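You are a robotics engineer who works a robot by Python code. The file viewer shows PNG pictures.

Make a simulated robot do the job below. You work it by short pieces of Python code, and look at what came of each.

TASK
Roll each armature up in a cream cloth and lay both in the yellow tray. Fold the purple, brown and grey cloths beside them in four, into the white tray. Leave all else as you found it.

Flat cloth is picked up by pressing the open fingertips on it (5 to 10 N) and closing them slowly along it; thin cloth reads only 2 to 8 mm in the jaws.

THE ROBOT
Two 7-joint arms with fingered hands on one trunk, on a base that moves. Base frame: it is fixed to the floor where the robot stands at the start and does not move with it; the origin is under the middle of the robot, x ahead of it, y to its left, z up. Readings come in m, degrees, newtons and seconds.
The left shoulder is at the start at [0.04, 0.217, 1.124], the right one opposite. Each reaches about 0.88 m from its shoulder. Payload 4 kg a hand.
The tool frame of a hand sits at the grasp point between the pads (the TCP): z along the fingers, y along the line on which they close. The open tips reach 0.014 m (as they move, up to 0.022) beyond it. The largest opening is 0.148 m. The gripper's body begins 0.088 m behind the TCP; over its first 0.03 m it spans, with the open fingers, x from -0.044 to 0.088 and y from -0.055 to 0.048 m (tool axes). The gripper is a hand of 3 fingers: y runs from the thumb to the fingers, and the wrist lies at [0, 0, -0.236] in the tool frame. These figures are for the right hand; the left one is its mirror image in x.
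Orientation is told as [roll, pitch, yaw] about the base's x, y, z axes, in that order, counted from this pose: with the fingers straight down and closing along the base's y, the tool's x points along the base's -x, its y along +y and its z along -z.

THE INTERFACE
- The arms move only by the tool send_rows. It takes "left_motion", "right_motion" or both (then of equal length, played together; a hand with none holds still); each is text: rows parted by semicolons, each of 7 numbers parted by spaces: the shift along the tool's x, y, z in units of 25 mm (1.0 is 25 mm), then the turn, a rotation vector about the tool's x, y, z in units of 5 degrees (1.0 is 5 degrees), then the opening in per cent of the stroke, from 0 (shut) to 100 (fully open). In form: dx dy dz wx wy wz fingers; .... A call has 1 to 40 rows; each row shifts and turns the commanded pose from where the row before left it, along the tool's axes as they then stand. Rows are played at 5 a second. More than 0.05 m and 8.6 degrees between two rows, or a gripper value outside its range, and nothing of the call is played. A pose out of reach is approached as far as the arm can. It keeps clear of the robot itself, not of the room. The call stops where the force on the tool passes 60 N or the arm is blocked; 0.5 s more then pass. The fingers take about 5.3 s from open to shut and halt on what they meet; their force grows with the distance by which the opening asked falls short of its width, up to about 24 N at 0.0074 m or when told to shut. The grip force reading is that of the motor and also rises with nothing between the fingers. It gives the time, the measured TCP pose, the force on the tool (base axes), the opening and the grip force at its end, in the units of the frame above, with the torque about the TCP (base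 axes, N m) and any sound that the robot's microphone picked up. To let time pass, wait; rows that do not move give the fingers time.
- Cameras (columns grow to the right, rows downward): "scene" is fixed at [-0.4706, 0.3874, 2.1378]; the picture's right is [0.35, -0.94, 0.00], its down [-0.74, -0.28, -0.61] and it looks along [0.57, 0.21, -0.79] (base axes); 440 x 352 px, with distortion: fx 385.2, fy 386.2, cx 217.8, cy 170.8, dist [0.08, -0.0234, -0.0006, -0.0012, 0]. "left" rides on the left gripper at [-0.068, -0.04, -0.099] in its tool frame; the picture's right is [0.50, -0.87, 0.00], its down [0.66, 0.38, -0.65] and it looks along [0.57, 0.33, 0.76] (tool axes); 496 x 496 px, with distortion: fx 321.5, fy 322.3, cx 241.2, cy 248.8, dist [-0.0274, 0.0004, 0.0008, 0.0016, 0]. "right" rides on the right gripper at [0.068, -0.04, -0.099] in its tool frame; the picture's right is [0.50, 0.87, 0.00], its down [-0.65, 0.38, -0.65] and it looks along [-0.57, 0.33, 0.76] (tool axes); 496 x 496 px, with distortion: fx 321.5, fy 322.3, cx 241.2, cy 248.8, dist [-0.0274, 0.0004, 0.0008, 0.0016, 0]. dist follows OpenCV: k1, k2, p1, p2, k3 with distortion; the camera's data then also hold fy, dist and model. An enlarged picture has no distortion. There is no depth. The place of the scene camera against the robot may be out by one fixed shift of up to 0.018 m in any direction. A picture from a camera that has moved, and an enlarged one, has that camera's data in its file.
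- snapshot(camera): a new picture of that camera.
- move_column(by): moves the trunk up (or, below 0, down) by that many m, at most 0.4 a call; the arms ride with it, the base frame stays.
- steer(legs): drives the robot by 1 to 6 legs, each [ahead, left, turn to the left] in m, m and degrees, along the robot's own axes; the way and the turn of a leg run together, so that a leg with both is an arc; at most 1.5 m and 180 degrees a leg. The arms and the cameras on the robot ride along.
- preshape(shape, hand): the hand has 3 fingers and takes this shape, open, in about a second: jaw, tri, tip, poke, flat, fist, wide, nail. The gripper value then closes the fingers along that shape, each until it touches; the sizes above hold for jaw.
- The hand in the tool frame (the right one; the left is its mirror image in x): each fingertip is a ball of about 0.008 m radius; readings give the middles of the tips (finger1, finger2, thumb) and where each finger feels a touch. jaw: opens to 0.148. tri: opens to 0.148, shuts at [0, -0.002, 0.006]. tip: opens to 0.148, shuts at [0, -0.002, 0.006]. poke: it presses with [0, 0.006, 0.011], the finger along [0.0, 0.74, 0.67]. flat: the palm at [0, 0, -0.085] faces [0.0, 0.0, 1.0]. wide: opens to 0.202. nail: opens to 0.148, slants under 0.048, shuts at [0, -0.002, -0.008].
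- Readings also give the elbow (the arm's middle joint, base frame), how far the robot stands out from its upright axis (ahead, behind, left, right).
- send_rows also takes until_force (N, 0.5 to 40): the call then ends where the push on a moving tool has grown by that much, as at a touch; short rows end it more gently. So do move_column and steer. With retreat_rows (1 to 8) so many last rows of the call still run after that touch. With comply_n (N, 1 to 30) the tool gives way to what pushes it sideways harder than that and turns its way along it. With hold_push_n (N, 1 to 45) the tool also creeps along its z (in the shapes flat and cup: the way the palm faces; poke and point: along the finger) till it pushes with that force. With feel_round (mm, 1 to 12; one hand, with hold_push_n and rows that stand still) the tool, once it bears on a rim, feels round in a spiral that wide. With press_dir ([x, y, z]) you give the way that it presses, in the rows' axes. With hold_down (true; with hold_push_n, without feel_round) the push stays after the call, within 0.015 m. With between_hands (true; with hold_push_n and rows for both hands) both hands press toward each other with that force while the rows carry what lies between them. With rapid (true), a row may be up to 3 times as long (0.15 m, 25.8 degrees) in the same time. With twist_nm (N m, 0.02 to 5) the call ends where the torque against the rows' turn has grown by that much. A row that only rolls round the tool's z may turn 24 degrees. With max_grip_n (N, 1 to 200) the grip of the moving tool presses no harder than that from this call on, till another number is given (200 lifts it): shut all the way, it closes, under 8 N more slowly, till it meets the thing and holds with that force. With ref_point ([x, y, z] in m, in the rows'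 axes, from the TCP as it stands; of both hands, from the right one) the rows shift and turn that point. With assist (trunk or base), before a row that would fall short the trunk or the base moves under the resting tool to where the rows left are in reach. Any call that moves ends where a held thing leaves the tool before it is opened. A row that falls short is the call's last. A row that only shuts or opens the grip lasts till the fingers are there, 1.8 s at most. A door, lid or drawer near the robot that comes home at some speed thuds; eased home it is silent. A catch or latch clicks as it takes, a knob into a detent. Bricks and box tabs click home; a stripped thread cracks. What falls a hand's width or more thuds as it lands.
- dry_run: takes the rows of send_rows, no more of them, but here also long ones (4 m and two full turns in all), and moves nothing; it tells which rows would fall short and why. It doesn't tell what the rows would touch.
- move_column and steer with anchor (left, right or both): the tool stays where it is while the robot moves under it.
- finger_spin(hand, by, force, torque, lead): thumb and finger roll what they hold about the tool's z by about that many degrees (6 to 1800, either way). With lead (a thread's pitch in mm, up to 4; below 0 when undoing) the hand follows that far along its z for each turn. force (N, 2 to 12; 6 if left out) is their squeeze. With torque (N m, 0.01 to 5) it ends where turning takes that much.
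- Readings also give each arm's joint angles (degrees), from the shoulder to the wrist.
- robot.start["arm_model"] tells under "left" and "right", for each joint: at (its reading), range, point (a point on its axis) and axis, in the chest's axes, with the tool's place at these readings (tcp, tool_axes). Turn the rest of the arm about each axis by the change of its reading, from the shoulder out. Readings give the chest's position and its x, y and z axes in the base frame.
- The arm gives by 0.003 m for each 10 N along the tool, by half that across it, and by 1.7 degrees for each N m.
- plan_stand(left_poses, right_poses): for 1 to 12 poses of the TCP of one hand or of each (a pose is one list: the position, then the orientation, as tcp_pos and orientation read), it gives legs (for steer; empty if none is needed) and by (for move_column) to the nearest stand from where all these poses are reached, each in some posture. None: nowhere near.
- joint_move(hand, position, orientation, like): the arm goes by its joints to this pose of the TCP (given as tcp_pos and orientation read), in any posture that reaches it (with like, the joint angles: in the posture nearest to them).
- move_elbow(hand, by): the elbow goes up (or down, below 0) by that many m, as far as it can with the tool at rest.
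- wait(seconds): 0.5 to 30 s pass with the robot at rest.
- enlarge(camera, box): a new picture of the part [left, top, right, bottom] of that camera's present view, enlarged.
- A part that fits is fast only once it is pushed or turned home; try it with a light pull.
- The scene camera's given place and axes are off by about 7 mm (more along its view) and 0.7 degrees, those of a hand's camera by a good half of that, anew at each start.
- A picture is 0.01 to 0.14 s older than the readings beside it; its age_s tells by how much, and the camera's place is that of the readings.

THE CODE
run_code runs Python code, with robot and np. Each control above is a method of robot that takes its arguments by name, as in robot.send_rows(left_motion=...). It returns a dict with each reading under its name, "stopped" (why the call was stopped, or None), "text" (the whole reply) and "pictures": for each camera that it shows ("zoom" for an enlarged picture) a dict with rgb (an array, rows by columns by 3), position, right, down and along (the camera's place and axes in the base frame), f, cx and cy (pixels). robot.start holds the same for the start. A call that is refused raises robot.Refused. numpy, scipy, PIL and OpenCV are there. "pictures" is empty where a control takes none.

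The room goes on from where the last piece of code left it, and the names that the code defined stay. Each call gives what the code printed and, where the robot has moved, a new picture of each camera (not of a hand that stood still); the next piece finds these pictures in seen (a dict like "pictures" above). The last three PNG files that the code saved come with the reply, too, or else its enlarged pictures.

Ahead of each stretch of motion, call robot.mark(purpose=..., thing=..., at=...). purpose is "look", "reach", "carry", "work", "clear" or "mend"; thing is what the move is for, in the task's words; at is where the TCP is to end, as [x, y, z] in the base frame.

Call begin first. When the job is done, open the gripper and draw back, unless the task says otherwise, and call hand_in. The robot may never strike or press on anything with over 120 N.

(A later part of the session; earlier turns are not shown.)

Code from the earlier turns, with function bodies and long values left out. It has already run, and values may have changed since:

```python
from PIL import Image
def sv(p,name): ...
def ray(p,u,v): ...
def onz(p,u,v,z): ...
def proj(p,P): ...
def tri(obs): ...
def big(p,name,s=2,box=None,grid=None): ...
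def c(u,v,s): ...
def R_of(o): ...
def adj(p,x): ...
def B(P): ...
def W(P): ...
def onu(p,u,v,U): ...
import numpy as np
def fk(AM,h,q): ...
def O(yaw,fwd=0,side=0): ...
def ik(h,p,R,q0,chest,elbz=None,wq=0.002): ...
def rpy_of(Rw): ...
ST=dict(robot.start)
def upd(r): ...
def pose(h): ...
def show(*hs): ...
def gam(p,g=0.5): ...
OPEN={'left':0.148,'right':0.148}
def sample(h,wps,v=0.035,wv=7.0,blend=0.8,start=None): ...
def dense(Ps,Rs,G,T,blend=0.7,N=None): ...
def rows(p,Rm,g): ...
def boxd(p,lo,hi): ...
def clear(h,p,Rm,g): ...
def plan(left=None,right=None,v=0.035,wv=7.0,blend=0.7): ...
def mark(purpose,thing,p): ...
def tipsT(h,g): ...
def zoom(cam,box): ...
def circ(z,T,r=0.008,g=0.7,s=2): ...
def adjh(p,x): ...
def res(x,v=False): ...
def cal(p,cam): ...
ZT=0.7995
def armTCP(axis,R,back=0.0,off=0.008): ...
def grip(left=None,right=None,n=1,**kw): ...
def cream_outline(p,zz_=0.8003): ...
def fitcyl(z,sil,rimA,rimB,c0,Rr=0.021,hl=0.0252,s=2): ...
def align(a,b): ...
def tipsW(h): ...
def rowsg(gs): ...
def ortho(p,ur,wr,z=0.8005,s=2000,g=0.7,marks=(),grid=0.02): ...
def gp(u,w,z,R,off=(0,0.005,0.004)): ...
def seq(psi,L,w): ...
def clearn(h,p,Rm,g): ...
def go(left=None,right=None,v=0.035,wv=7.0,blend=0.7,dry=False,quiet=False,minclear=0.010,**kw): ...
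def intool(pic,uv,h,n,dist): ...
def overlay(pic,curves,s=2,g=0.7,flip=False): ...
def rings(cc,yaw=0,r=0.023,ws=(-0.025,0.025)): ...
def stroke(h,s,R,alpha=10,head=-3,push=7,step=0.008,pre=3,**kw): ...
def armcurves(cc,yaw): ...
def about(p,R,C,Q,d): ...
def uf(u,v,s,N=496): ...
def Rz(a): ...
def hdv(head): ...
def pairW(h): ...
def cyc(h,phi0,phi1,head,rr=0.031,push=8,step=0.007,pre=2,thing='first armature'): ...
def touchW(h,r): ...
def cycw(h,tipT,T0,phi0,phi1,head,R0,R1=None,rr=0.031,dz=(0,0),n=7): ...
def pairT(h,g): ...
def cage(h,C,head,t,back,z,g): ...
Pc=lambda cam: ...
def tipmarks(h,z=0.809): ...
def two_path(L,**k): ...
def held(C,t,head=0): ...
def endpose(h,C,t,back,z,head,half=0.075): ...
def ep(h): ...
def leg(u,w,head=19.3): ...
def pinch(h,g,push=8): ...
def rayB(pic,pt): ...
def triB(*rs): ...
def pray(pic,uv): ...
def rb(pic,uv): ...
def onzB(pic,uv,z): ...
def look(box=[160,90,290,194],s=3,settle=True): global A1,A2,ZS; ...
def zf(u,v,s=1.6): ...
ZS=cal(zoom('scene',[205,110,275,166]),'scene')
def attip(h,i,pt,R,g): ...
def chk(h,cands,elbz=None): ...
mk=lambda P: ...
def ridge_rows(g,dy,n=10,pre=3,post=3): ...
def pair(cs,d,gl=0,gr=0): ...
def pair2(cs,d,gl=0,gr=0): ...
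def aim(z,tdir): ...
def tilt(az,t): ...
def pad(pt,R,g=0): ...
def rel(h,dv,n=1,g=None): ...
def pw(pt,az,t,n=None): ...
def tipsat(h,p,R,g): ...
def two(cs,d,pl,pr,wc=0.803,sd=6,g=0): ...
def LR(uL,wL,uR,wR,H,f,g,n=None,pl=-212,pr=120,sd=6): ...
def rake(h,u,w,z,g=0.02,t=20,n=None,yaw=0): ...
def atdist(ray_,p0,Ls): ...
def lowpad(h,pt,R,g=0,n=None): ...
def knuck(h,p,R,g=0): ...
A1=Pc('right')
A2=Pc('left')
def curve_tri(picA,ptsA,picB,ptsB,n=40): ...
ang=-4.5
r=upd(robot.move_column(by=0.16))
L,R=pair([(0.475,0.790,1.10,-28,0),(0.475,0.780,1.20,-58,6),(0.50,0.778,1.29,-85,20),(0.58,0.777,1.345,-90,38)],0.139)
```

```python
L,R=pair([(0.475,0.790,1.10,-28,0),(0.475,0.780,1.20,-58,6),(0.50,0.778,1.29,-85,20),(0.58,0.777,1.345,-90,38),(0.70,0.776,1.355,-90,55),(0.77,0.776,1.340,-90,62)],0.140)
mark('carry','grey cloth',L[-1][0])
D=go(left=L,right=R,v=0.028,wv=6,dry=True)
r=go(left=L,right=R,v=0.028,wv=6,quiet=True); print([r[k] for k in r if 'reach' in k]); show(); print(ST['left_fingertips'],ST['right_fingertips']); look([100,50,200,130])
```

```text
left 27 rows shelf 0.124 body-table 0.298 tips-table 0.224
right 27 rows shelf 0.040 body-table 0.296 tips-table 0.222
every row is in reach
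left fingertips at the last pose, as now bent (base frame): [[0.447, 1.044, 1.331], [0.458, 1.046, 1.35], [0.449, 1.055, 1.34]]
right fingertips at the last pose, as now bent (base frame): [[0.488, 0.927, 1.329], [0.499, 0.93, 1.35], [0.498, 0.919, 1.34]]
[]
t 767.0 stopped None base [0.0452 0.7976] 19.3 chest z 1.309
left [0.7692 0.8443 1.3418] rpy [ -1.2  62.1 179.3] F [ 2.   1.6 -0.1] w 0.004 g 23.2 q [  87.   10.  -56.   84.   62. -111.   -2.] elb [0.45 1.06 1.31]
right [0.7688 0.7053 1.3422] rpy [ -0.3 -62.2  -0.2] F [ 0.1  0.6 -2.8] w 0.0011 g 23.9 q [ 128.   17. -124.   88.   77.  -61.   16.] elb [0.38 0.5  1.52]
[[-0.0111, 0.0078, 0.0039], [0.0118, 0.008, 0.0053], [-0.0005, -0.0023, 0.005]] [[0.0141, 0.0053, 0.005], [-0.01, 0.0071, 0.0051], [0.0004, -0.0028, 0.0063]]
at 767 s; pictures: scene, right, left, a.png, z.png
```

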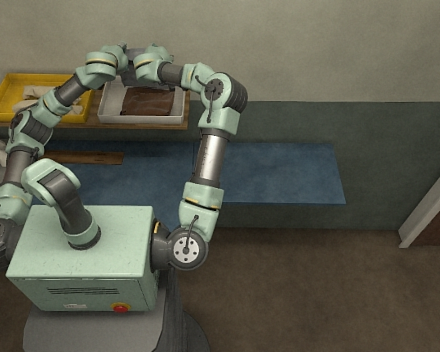

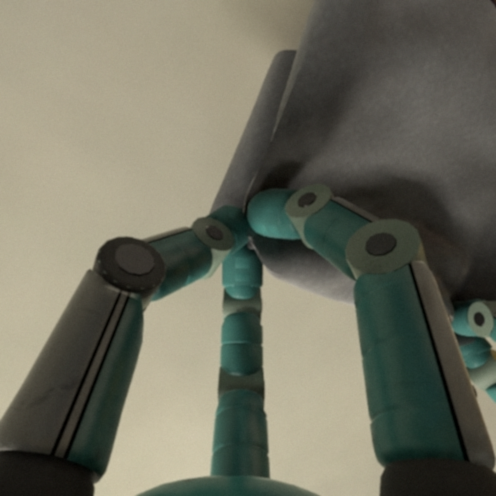

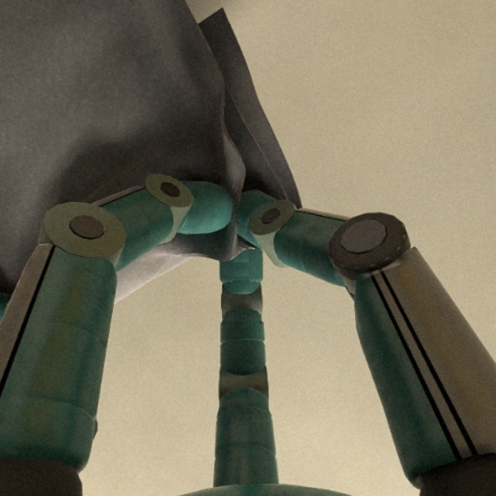

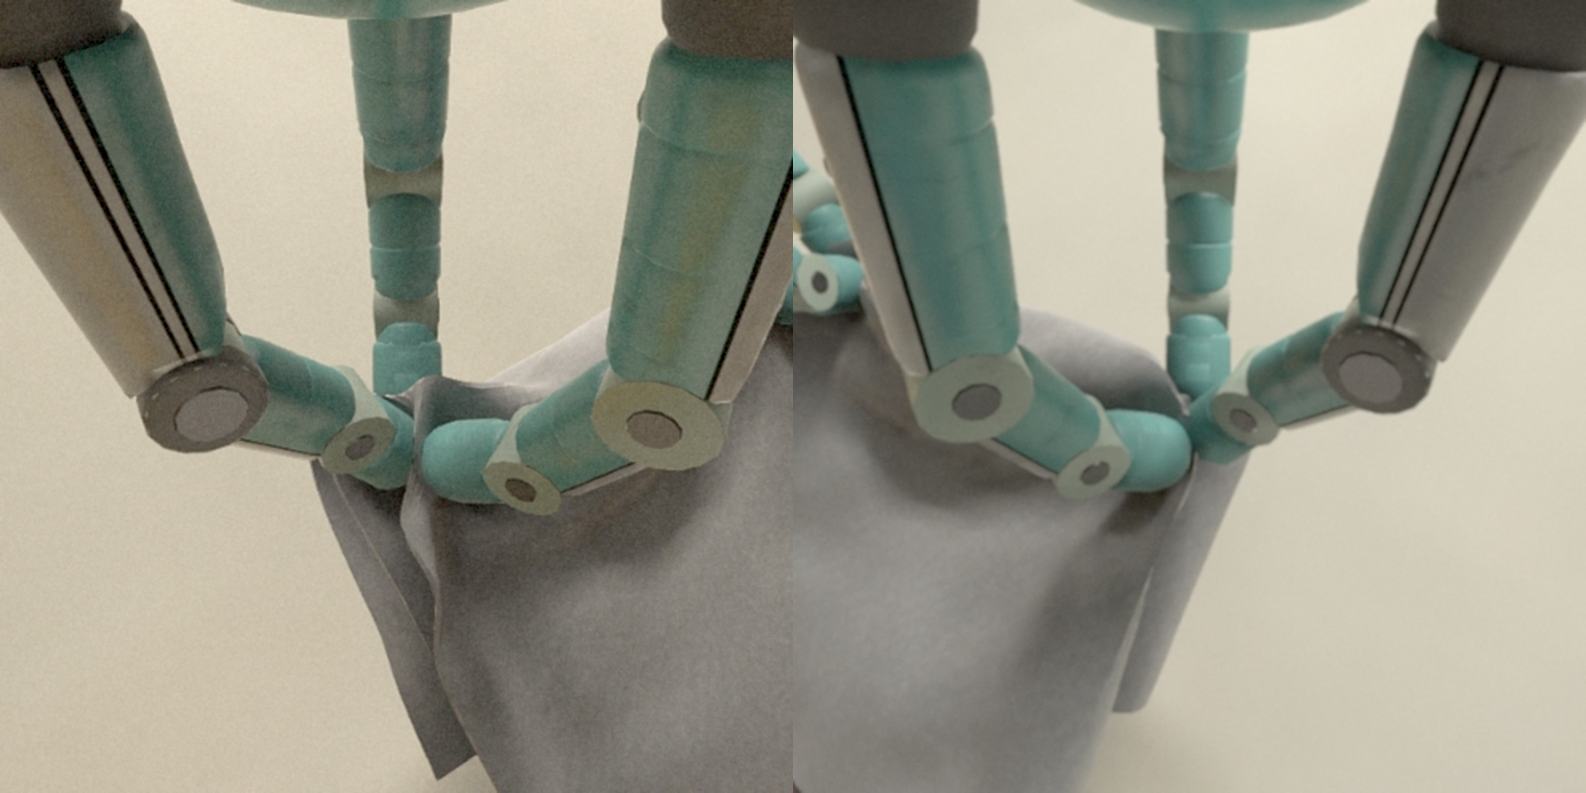

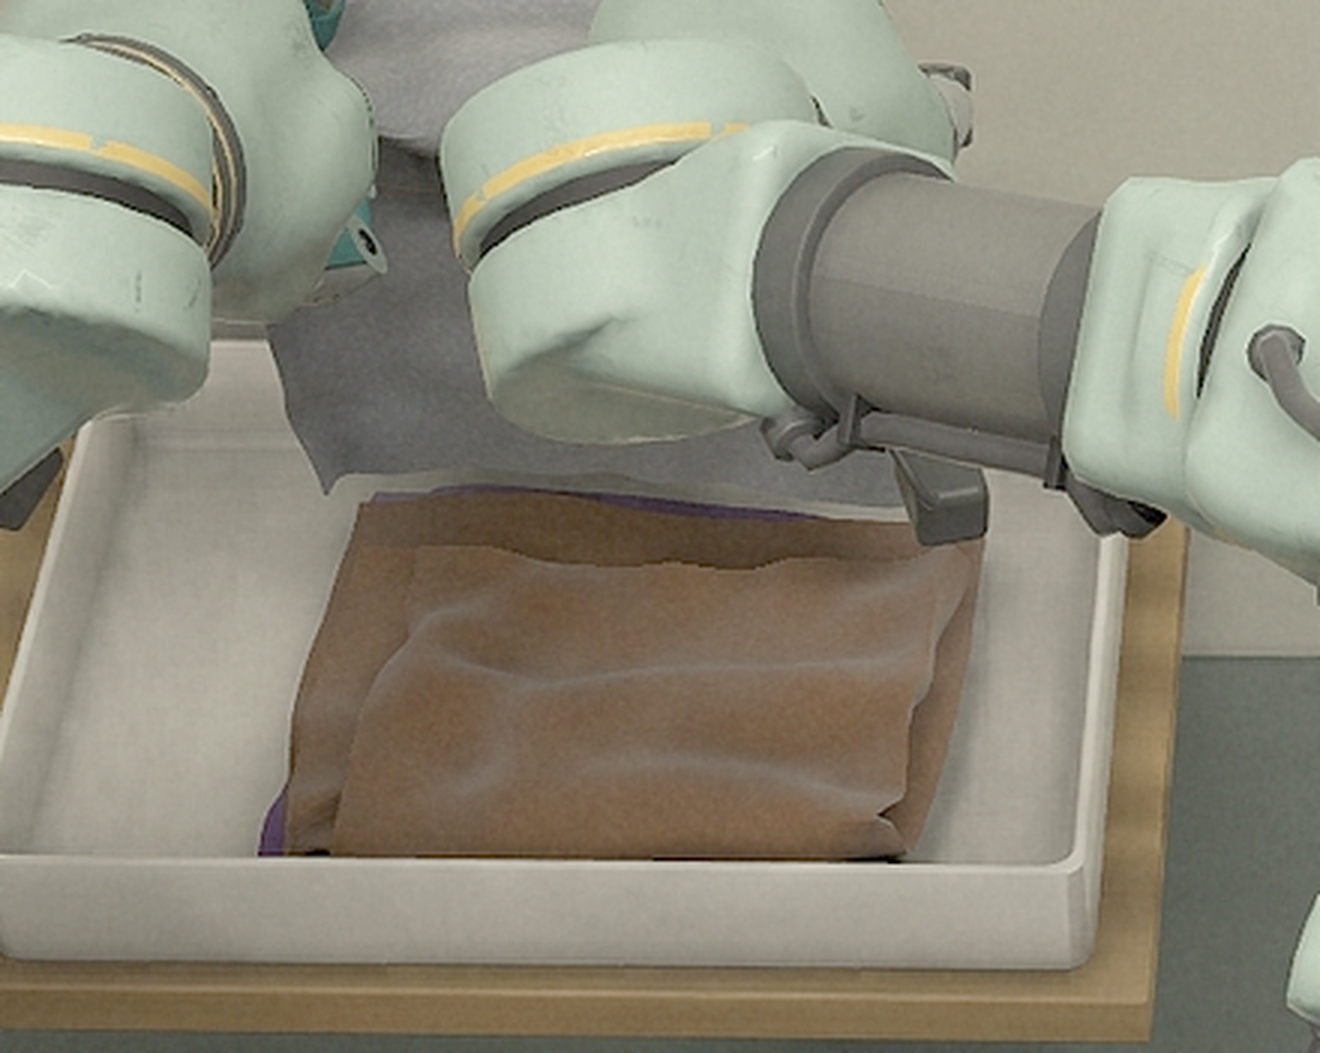

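```python
tl=tipsW('left').mean(0); tr=tipsW('right').mean(0); print(tl,tr)
z1=zoom('left',[140,0,340,200]); z2=zoom('right',[180,0,380,200])
Image.fromarray(np.hstack([overlay(z1,[],1.6,0.55,True),overlay(z2,[],1.6,0.55,True)])).save('a.png')
```

```text
[0.7734 0.8399 1.3396] [0.773  0.7085 1.3383]
at 767 s; pictures: a.png
```

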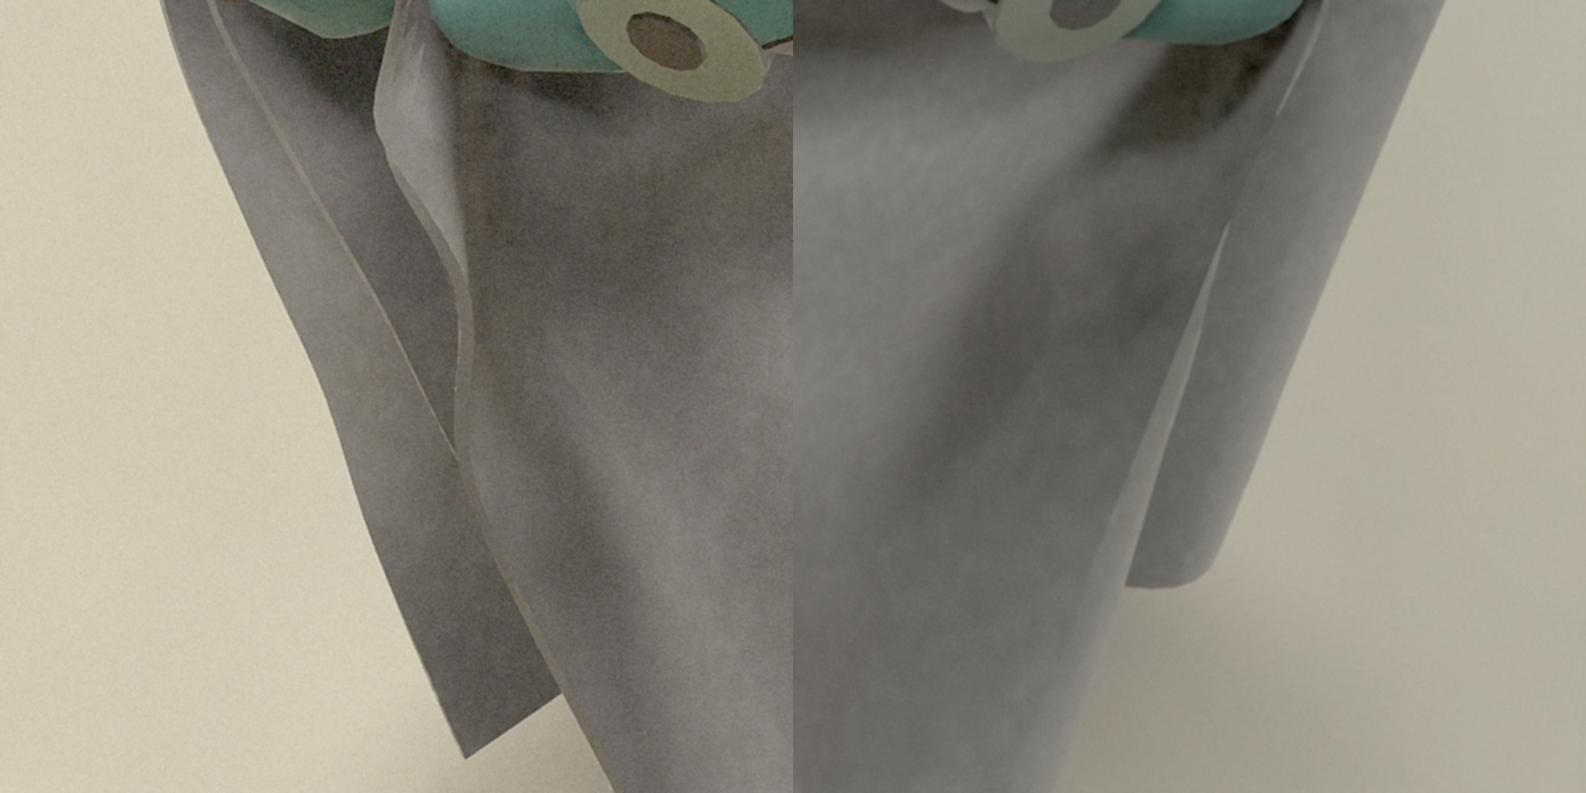

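```python
def along(o,d,ref,rng):
    for t in rng:
        p=o+d*t; print(np.round(p,3),'dist %.3f'%np.linalg.norm(p-ref))
print('near-left corner (scene)')
for z in (1.18,1.19,1.20,1.21,1.22):
    p=onzB(ZS,c(328,492,3),z); print(p.round(3),round(np.linalg.norm(p-tl),3))
print('near-right edge (scene)')
for z in (1.18,1.19,1.20,1.21):
    p=onzB(ZS,c(905,507,3),z); print(p.round(3),round(np.linalg.norm(p-tr),3))
print('far-left corner'); o,d=rb(A2,uf(437,778,1.6)); along(o,d,tl,np.arange(0.17,0.24,0.015))
print('far-right corner'); o,d=rb(A1,zf(1135,712)); along(o,d,tr,np.arange(0.17,0.24,0.015))
for uv in [(360,505),(985,540),(415,548),(965,548)]: print(onzB(ZS,c(*uv,3),1.155).round(3))
```

```text
near-left corner (scene)
[0.799 0.861 1.18 ] 0.163
[0.787 0.858 1.19 ] 0.151
[0.776 0.854 1.2  ] 0.14
[0.764 0.85  1.21 ] 0.13
[0.752 0.847 1.22 ] 0.122
near-right edge (scene)
[0.796 0.698 1.18 ] 0.16
[0.784 0.696 1.19 ] 0.149
[0.772 0.694 1.2  ] 0.139
[0.761 0.692 1.21 ] 0.13
far-left corner
[0.809 0.869 1.257] dist 0.094
[0.822 0.868 1.251] dist 0.105
[0.836 0.867 1.244] dist 0.117
[0.849 0.866 1.237] dist 0.130
[0.863 0.865 1.231] dist 0.143
far-right corner
[0.803 0.694 1.259] dist 0.086
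[0.817 0.697 1.253] dist 0.097
[0.83  0.699 1.247] dist 0.108
[0.844 0.701 1.241] dist 0.120
[0.857 0.704 1.235] dist 0.133
[0.823 0.86  1.155]
[0.811 0.679 1.155]
[0.805 0.842 1.155]
[0.808 0.684 1.155]
at 767 s; pictures: none, as the robot has not moved
```

```python
L,R=pair([(0.818,0.774,1.338,-90,60,4),(0.823,0.774,1.322,-90,59,2),(0.823,0.774,1.299,-90,59,3)],0.139)
mark('carry','grey cloth',L[-1][0])
D=go(left=L,right=R,v=0.02,wv=6,dry=True)
r=go(left=L,right=R,v=0.02,wv=6,quiet=True); print([r[k] for k in r if 'reach' in k]); show(); print(ST['left_fingertips'],ST['right_fingertips']); look([100,50,200,130])
```

```text
left 12 rows shelf 0.090 body-table 0.474 tips-table 0.482
right 12 rows shelf 0.090 body-table 0.474 tips-table 0.482
every row is in reach
left fingertips at the last pose, as now bent (base frame): [[0.498, 1.06, 1.288], [0.51, 1.064, 1.307], [0.501, 1.071, 1.297]]
right fingertips at the last pose, as now bent (base frame): [[0.539, 0.942, 1.285], [0.55, 0.948, 1.305], [0.549, 0.937, 1.296]]
[]
t 770.2 stopped None base [0.0452 0.7976] 19.3 chest z 1.3096
left [0.823  0.8441 1.2995] rpy [   0.6   59.1 -179.6] F [3.  1.9 0.2] w 0.004 g 24.5 q [ 86.   8. -58.  69.  55. -95. -13.] elb [0.45 1.04 1.3 ]
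right [0.8232 0.7057 1.2992] rpy [ -0.3 -59.3   0.5] F [ 0.3  0.6 -2.3] w 0.0011 g 24.0 q [ 119.   13. -124.   73.   80.  -53.    3.] elb [0.41 0.52 1.47]
[[-0.0111, 0.0078, 0.0039], [0.0118, 0.008, 0.0053], [-0.0005, -0.0023, 0.005]] [[0.0141, 0.0053, 0.005], [-0.01, 0.0071, 0.0051], [0.0004, -0.0028, 0.0063]]
at 770 s; pictures: scene, right, left, a.png, z.png
```

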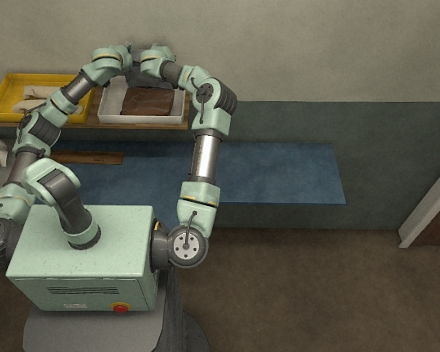

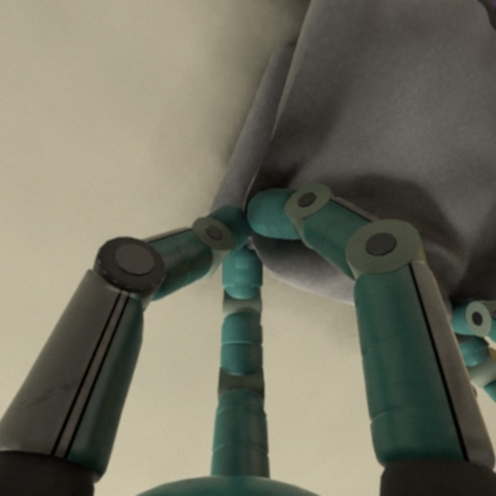

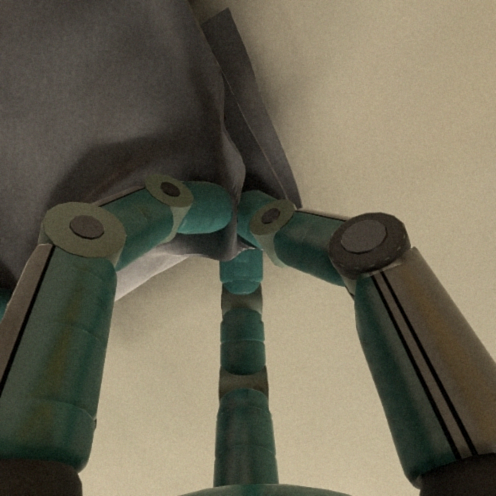

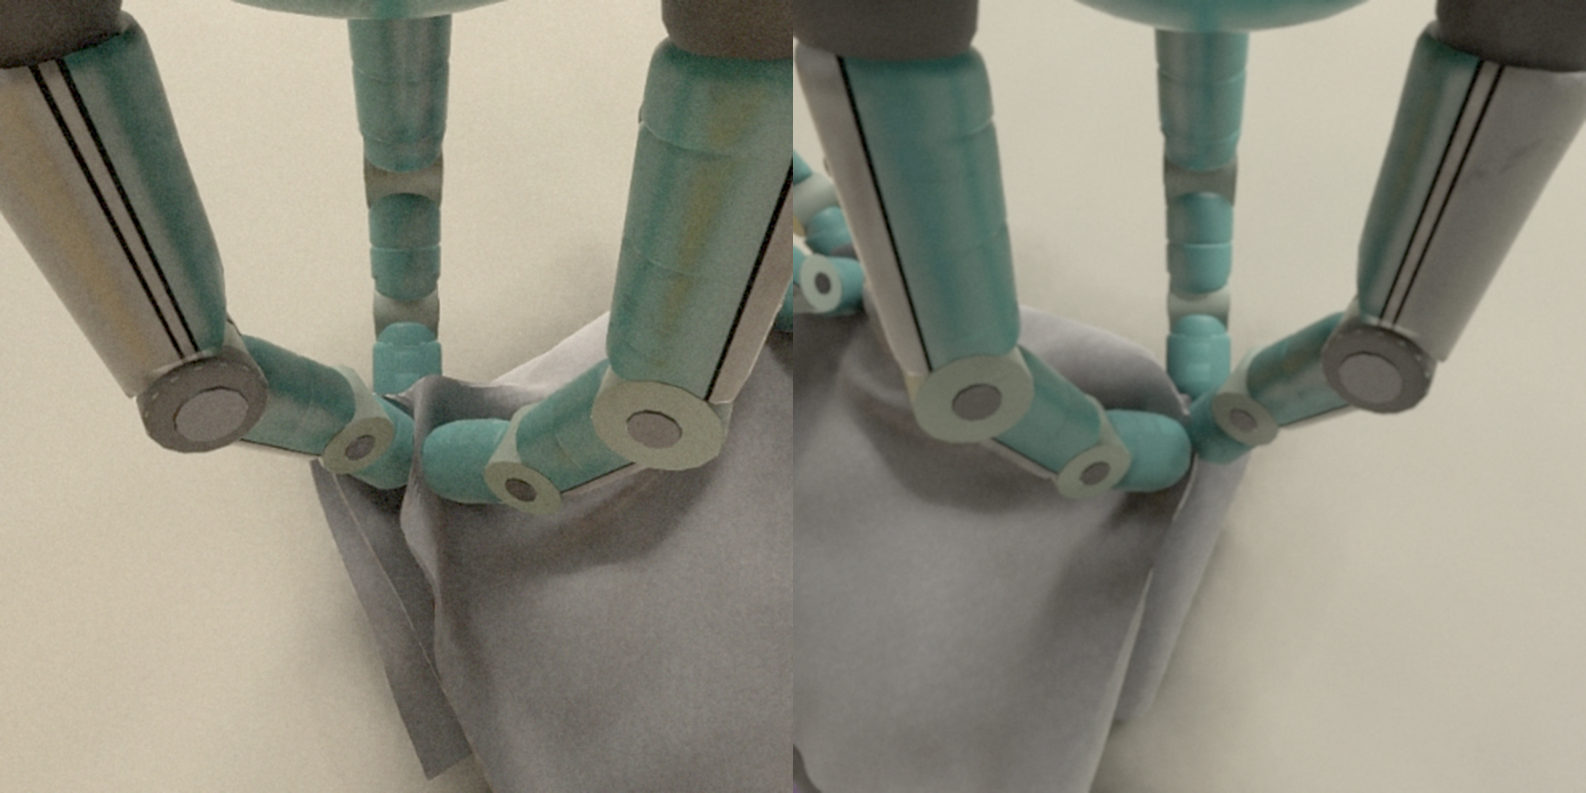

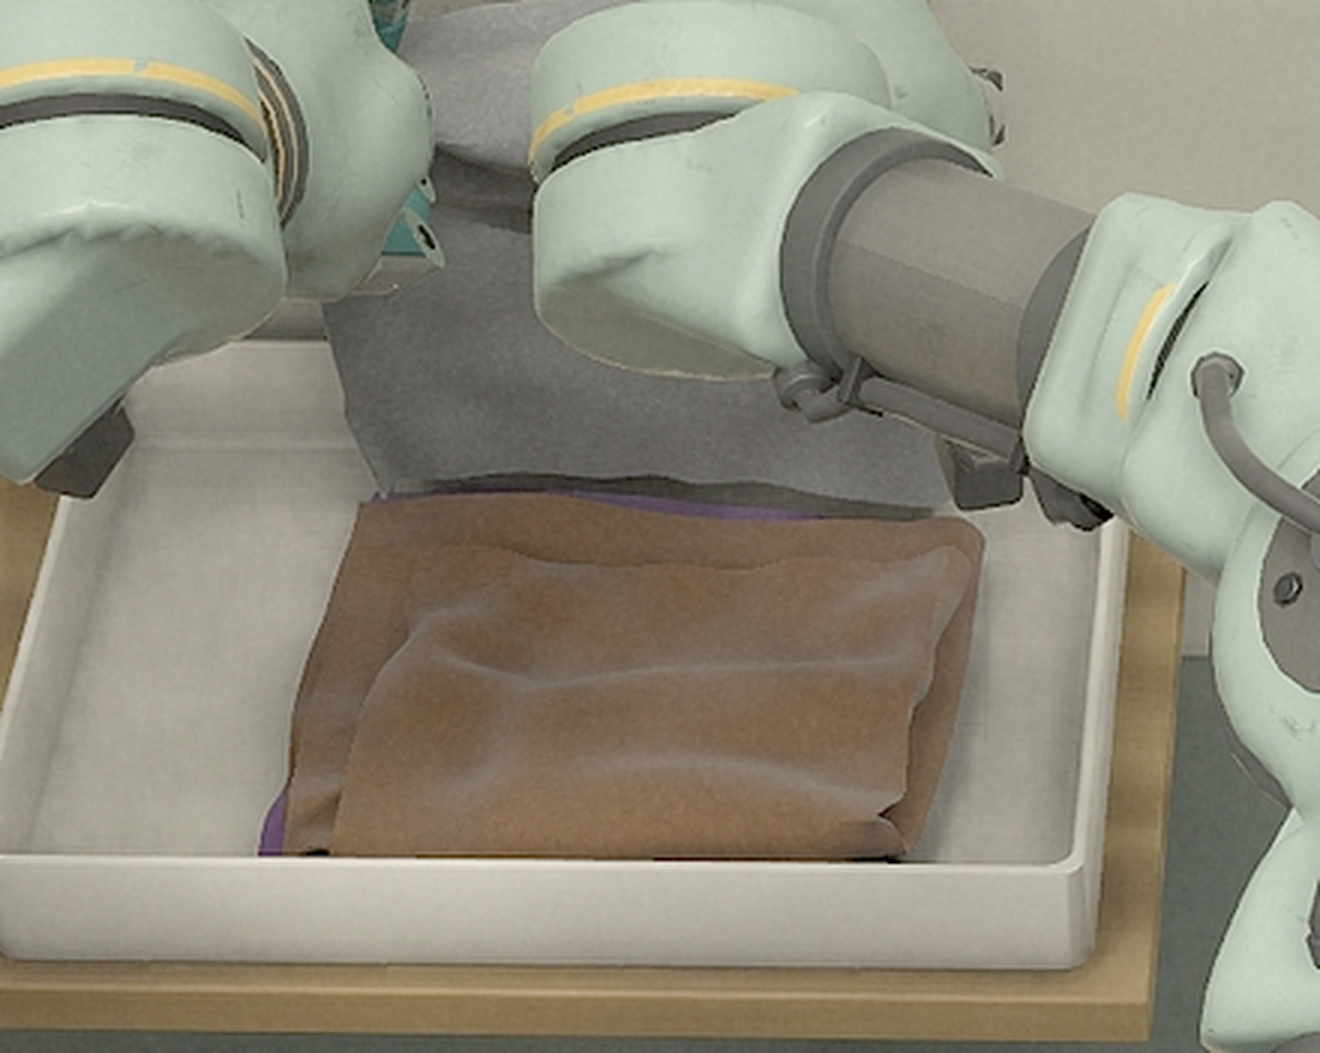

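```python
z1=zoom('right',[396,0,496,100]); z2=zoom('left',[0,0,160,160]); z3=zoom('scene',[122,76,178,96])
Image.fromarray(np.hstack([overlay(z1,[],1.6,0.55,True),overlay(z2,[],1.6,0.55,True)])).save('a.png')
Image.fromarray(overlay(z3,[],3,0.6)).save('z.png')
tl=tipsW('left').mean(0); tr=tipsW('right').mean(0)
for z in (1.145,1.155,1.165,1.175,1.185):
    p=onzB(ZS,c(383,495,3),z); print(p.round(3),round(np.linalg.norm(p-tl),3))
o,d=rb(A2,uf(428,778,1.6)); along(o,d,tl,np.arange(0.15,0.2,0.01))
print(B(A1['position']),B(A2['position']))
```

```text
[0.839 0.858 1.145] 0.154
[0.827 0.854 1.155] 0.143
[0.816 0.851 1.165] 0.133
[0.804 0.847 1.175] 0.125
[0.792 0.844 1.185] 0.118
[0.842 0.87  1.222] dist 0.082
[0.85  0.869 1.217] dist 0.088
[0.859 0.868 1.213] dist 0.095
[0.868 0.868 1.208] dist 0.102
[0.877 0.867 1.203] dist 0.110
[0.885 0.866 1.198] dist 0.118
[0.7029 0.6658 1.2881] [0.7103 0.8795 1.2939]
at 770 s; pictures: a.png, z.png
```

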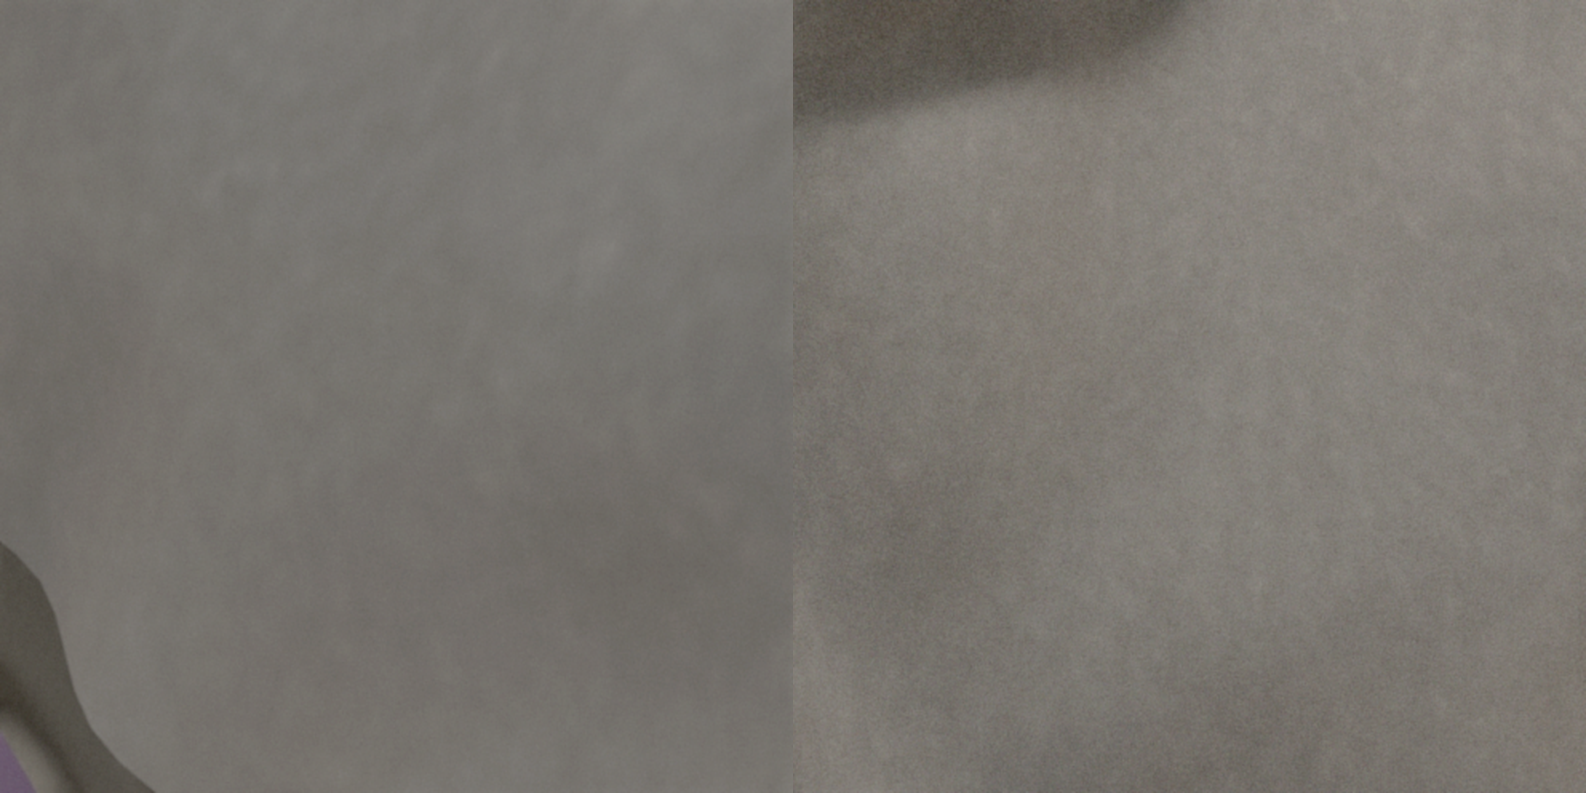

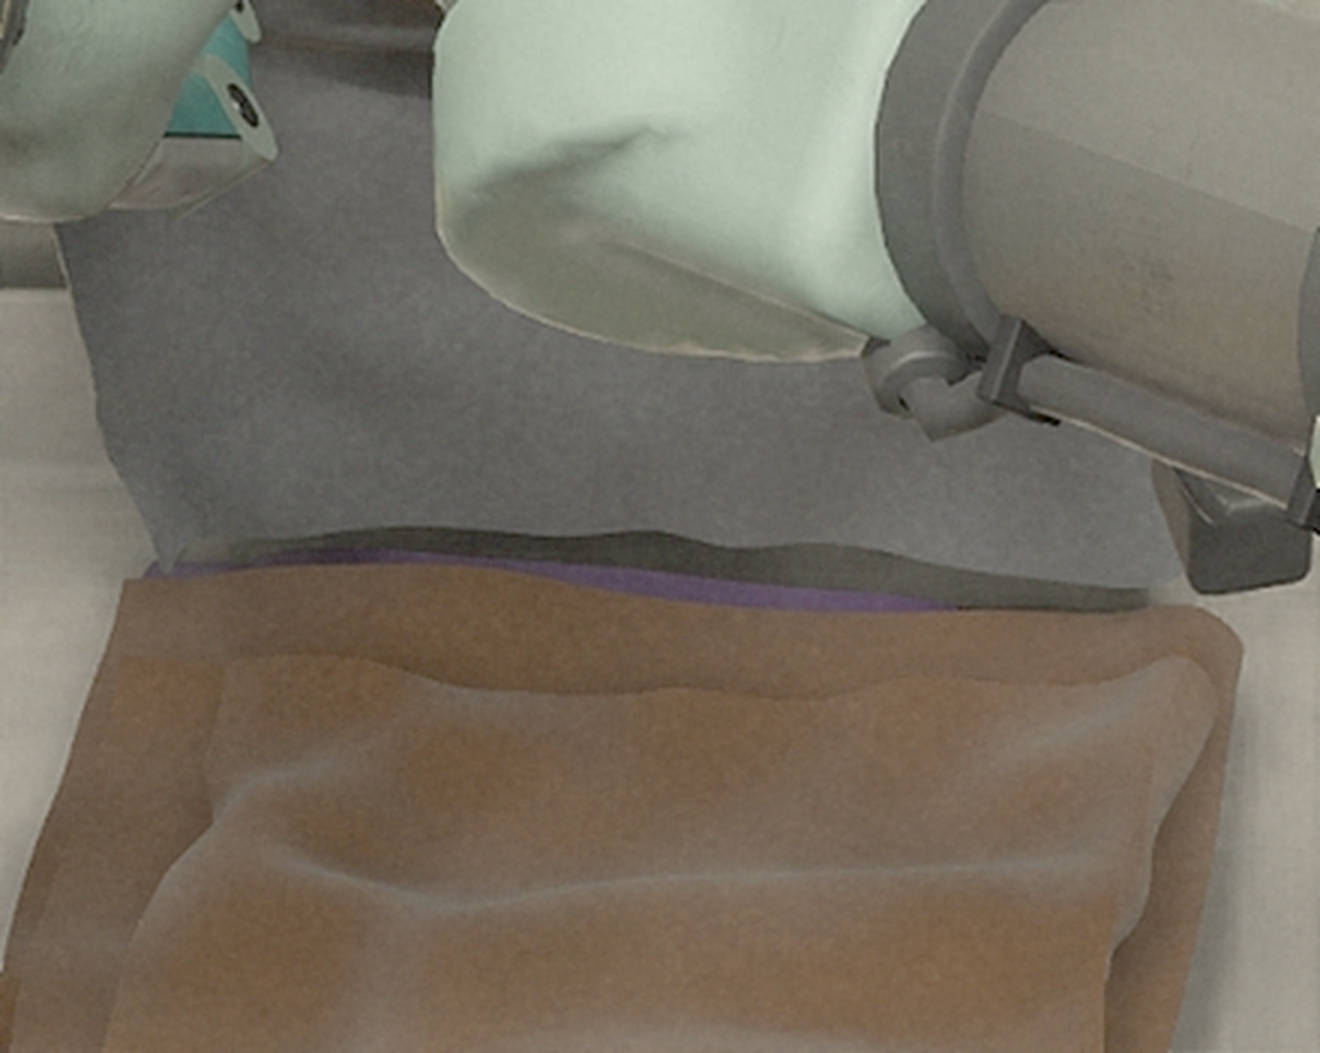

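```python
z3c=cal(z3,'scene')
edge=np.array([[200,547],[300,535],[400,527],[500,531],[600,535],[655,531],[750,546],[850,543],[950,567],[1050,583],[1150,588]],float)
for uv in [(5,545),(60,620),(90,720),(150,788)]:
    best=None
    for z in np.arange(1.14,1.22,0.001):
        p=onzB(z1,uf(*uv,1.6),z); q=(proj(z3c,W(p[None]))[0]+0.5)*3-0.5
        e=q[1]-np.interp(q[0],edge[:,0],edge[:,1])
        if best is None or abs(e)<abs(best[0]): best=(e,p,q)
    print(np.round(best[0],1),best[1].round(3),best[2].round())
```

```text
-10.2 [0.857 0.798 1.14 ] [551. 523.]
-7.9 [0.856 0.789 1.14 ] [599. 527.]
0.3 [0.845 0.775 1.148] [674. 534.]
0.2 [0.849 0.771 1.144] [703. 539.]
at 770 s; pictures: none, as the robot has not moved
```

```python
L,R=pair([(0.785,0.774,1.287,-90,59,4),(0.757,0.774,1.270,-90,59,3),(0.732,0.774,1.244,-90,55,4),(0.715,0.774,1.222,-90,50,3),(0.706,0.774,1.207,-90,46,3)],0.139)
mark('carry','grey cloth',L[-1][0])
D=go(left=L,right=R,v=0.02,wv=6,dry=True)
r=go(left=L,right=R,v=0.02,wv=6,quiet=True,minclear=0.0); print([r[k] for k in r if 'reach' in k]); show(); print(tipsW('left').round(3),tipsW('right').round(3)); look([100,60,200,140])
```

```text
left 20 rows shelf 0.051 body-table 0.410 tips-table 0.390
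right 20 rows shelf 0.051 body-table 0.410 tips-table 0.390
every row is in reach
left fingertips at the last pose, as now bent (base frame): [[0.385, 1.02, 1.196], [0.401, 1.026, 1.212], [0.39, 1.032, 1.203]]
right fingertips at the last pose, as now bent (base frame): [[0.425, 0.901, 1.194], [0.44, 0.908, 1.211], [0.438, 0.897, 1.203]]
[]
t 774.9 stopped None base [0.0452 0.7976] 19.3 chest z 1.3087
left [0.706  0.8436 1.2062] rpy [  0.2  46.1 179.9] F [2.8 1.3 0.7] w 0.004 g 23.5 q [  76.   13.  -57.   96.   76. -126.   12.] elb [0.44 1.07 1.24]
right [0.7048 0.705  1.2075] rpy [  0.1 -45.7  -0.1] F [ 0.5 -0.3 -1.6] w 0.0011 g 24.0 q [ 121.   20. -124.   99.   84.  -66.   19.] elb [0.39 0.48 1.47]
[[0.701 0.836 1.196]
 [0.717 0.835 1.212]
 [0.709 0.846 1.202]] [[0.699 0.71  1.194]
 [0.715 0.712 1.211]
 [0.709 0.702 1.203]]
at 775 s; pictures: scene, right, left, a.png, z.png
```

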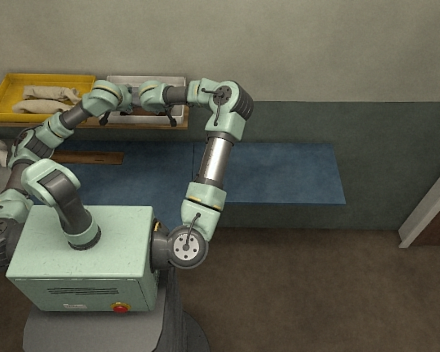

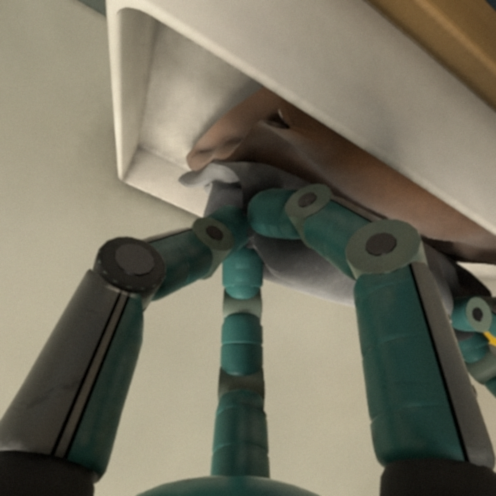

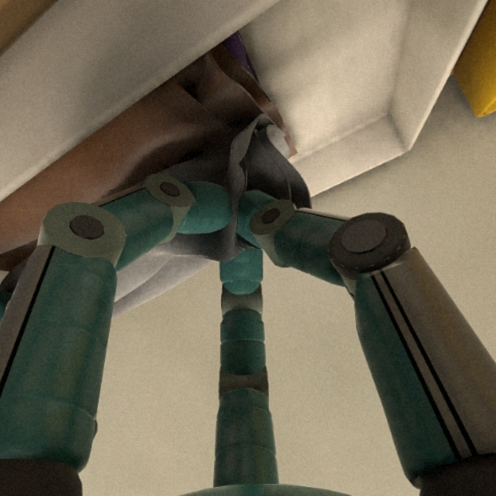

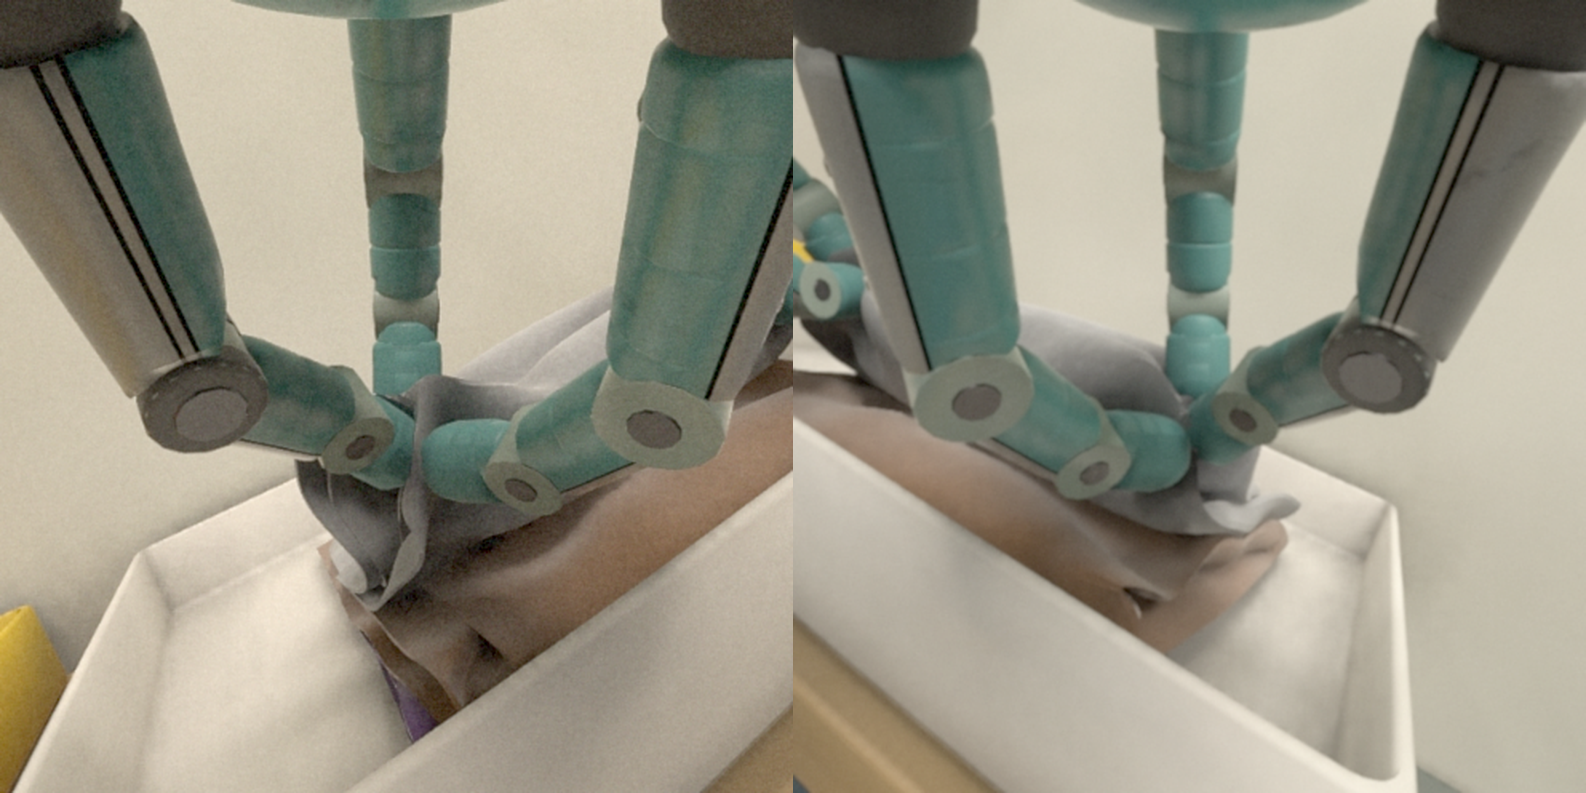

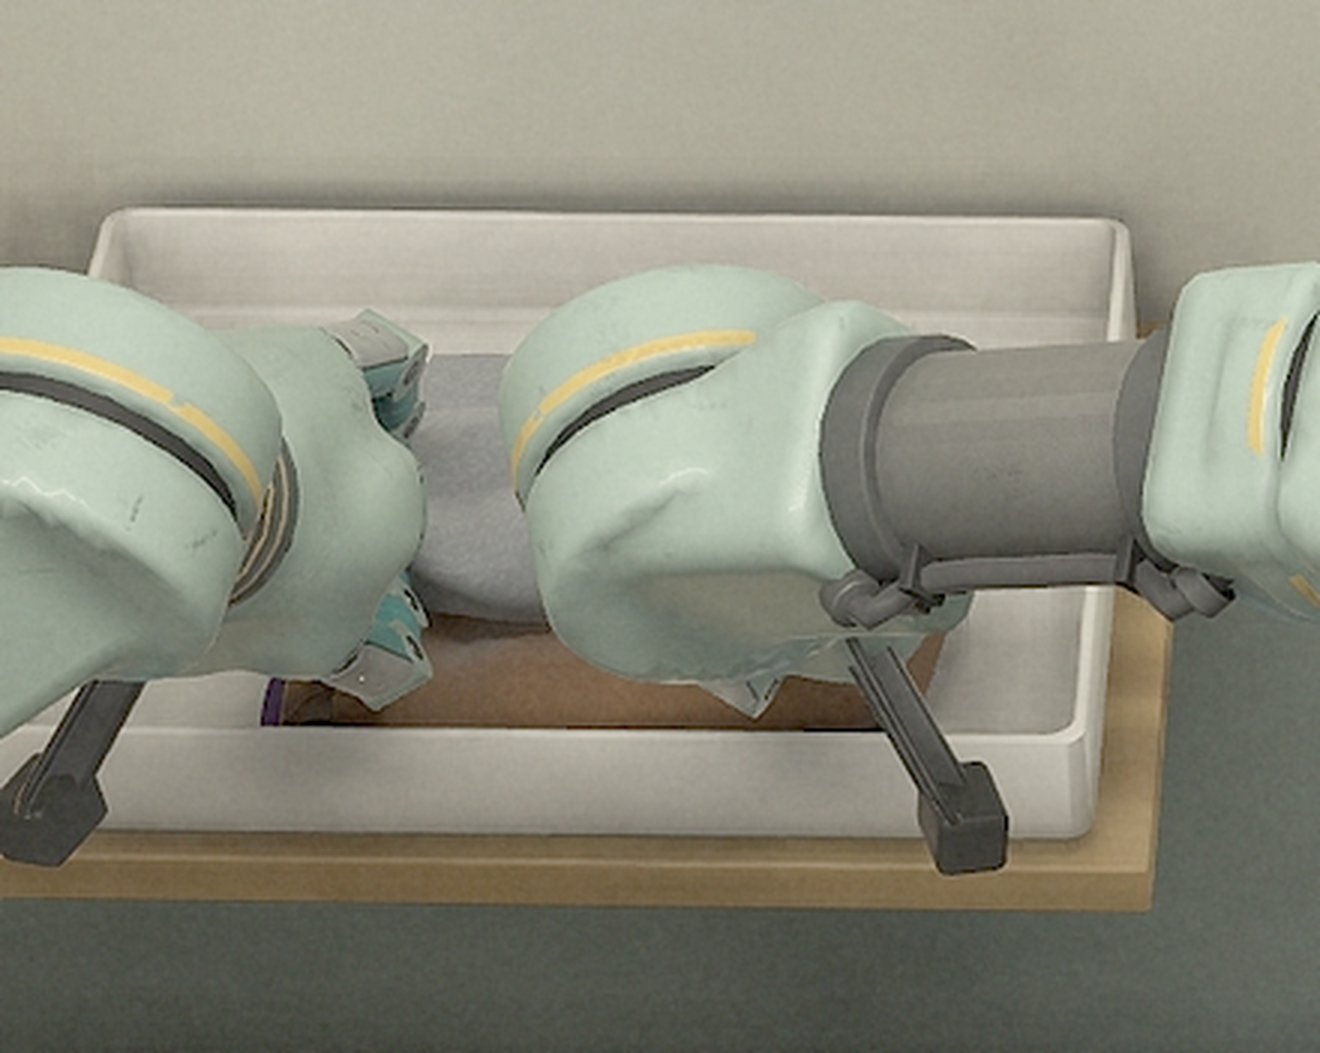

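```python
L=[([0.703,0.845,1.207],O(-180,46),0.012,3),([0.702,0.850,1.209],O(-180,46),0.028,4),([0.688,0.873,1.217],O(-180,46),0.032,4),([0.665,0.896,1.235],O(-180,46),0.036,4),([0.60,0.915,1.255],O(-190,42,-4),0.03,4)]
R=[([0.702,0.704,1.207],O(0,46),0.012,3),([0.702,0.699,1.209],O(0,46),0.028,4),([0.688,0.676,1.217],O(0,46),0.032,4),([0.665,0.655,1.235],O(0,46),0.036,4),([0.60,0.635,1.255],O(10,42,4),0.03,4)]
mark('clear','grey cloth',L[-1][0])
D=go(left=L,right=R,dry=True)
r=go(left=L,right=R,quiet=True,minclear=0.0); print([r[k] for k in r if 'reach' in k]); show(); look([100,60,200,140])
```

```text
left 22 rows shelf 0.050 body-table 0.409 tips-table 0.384
right 22 rows shelf 0.052 body-table 0.410 tips-table 0.384
every row is in reach
left fingertips at the last pose, as now bent (base frame): [[0.26, 1.053, 1.245], [0.277, 1.056, 1.261], [0.266, 1.064, 1.252]]
right fingertips at the last pose, as now bent (base frame): [[0.349, 0.798, 1.242], [0.363, 0.808, 1.258], [0.362, 0.796, 1.251]]
[]
t 779.9 stopped None base [0.0452 0.7976] 19.3 chest z 1.3091
left [0.5999 0.9149 1.2558] rpy [ -3.4  42.2 170.3] F [2.6 1.  0.5] w 0.0291 g 0.0 q [  87.   30.  -60.  120.  109. -136.   27.] elb [0.41 1.18 1.31]
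right [0.6008 0.6345 1.2554] rpy [ -3.7 -41.8  10.1] F [ 0.7 -0.4 -1.8] w 0.0295 g 0.1 q [ 135.   36. -125.  121.   92.  -67.    9.] elb [0.31 0.39 1.52]
at 780 s; pictures: scene, right, left, a.png, z.png
```

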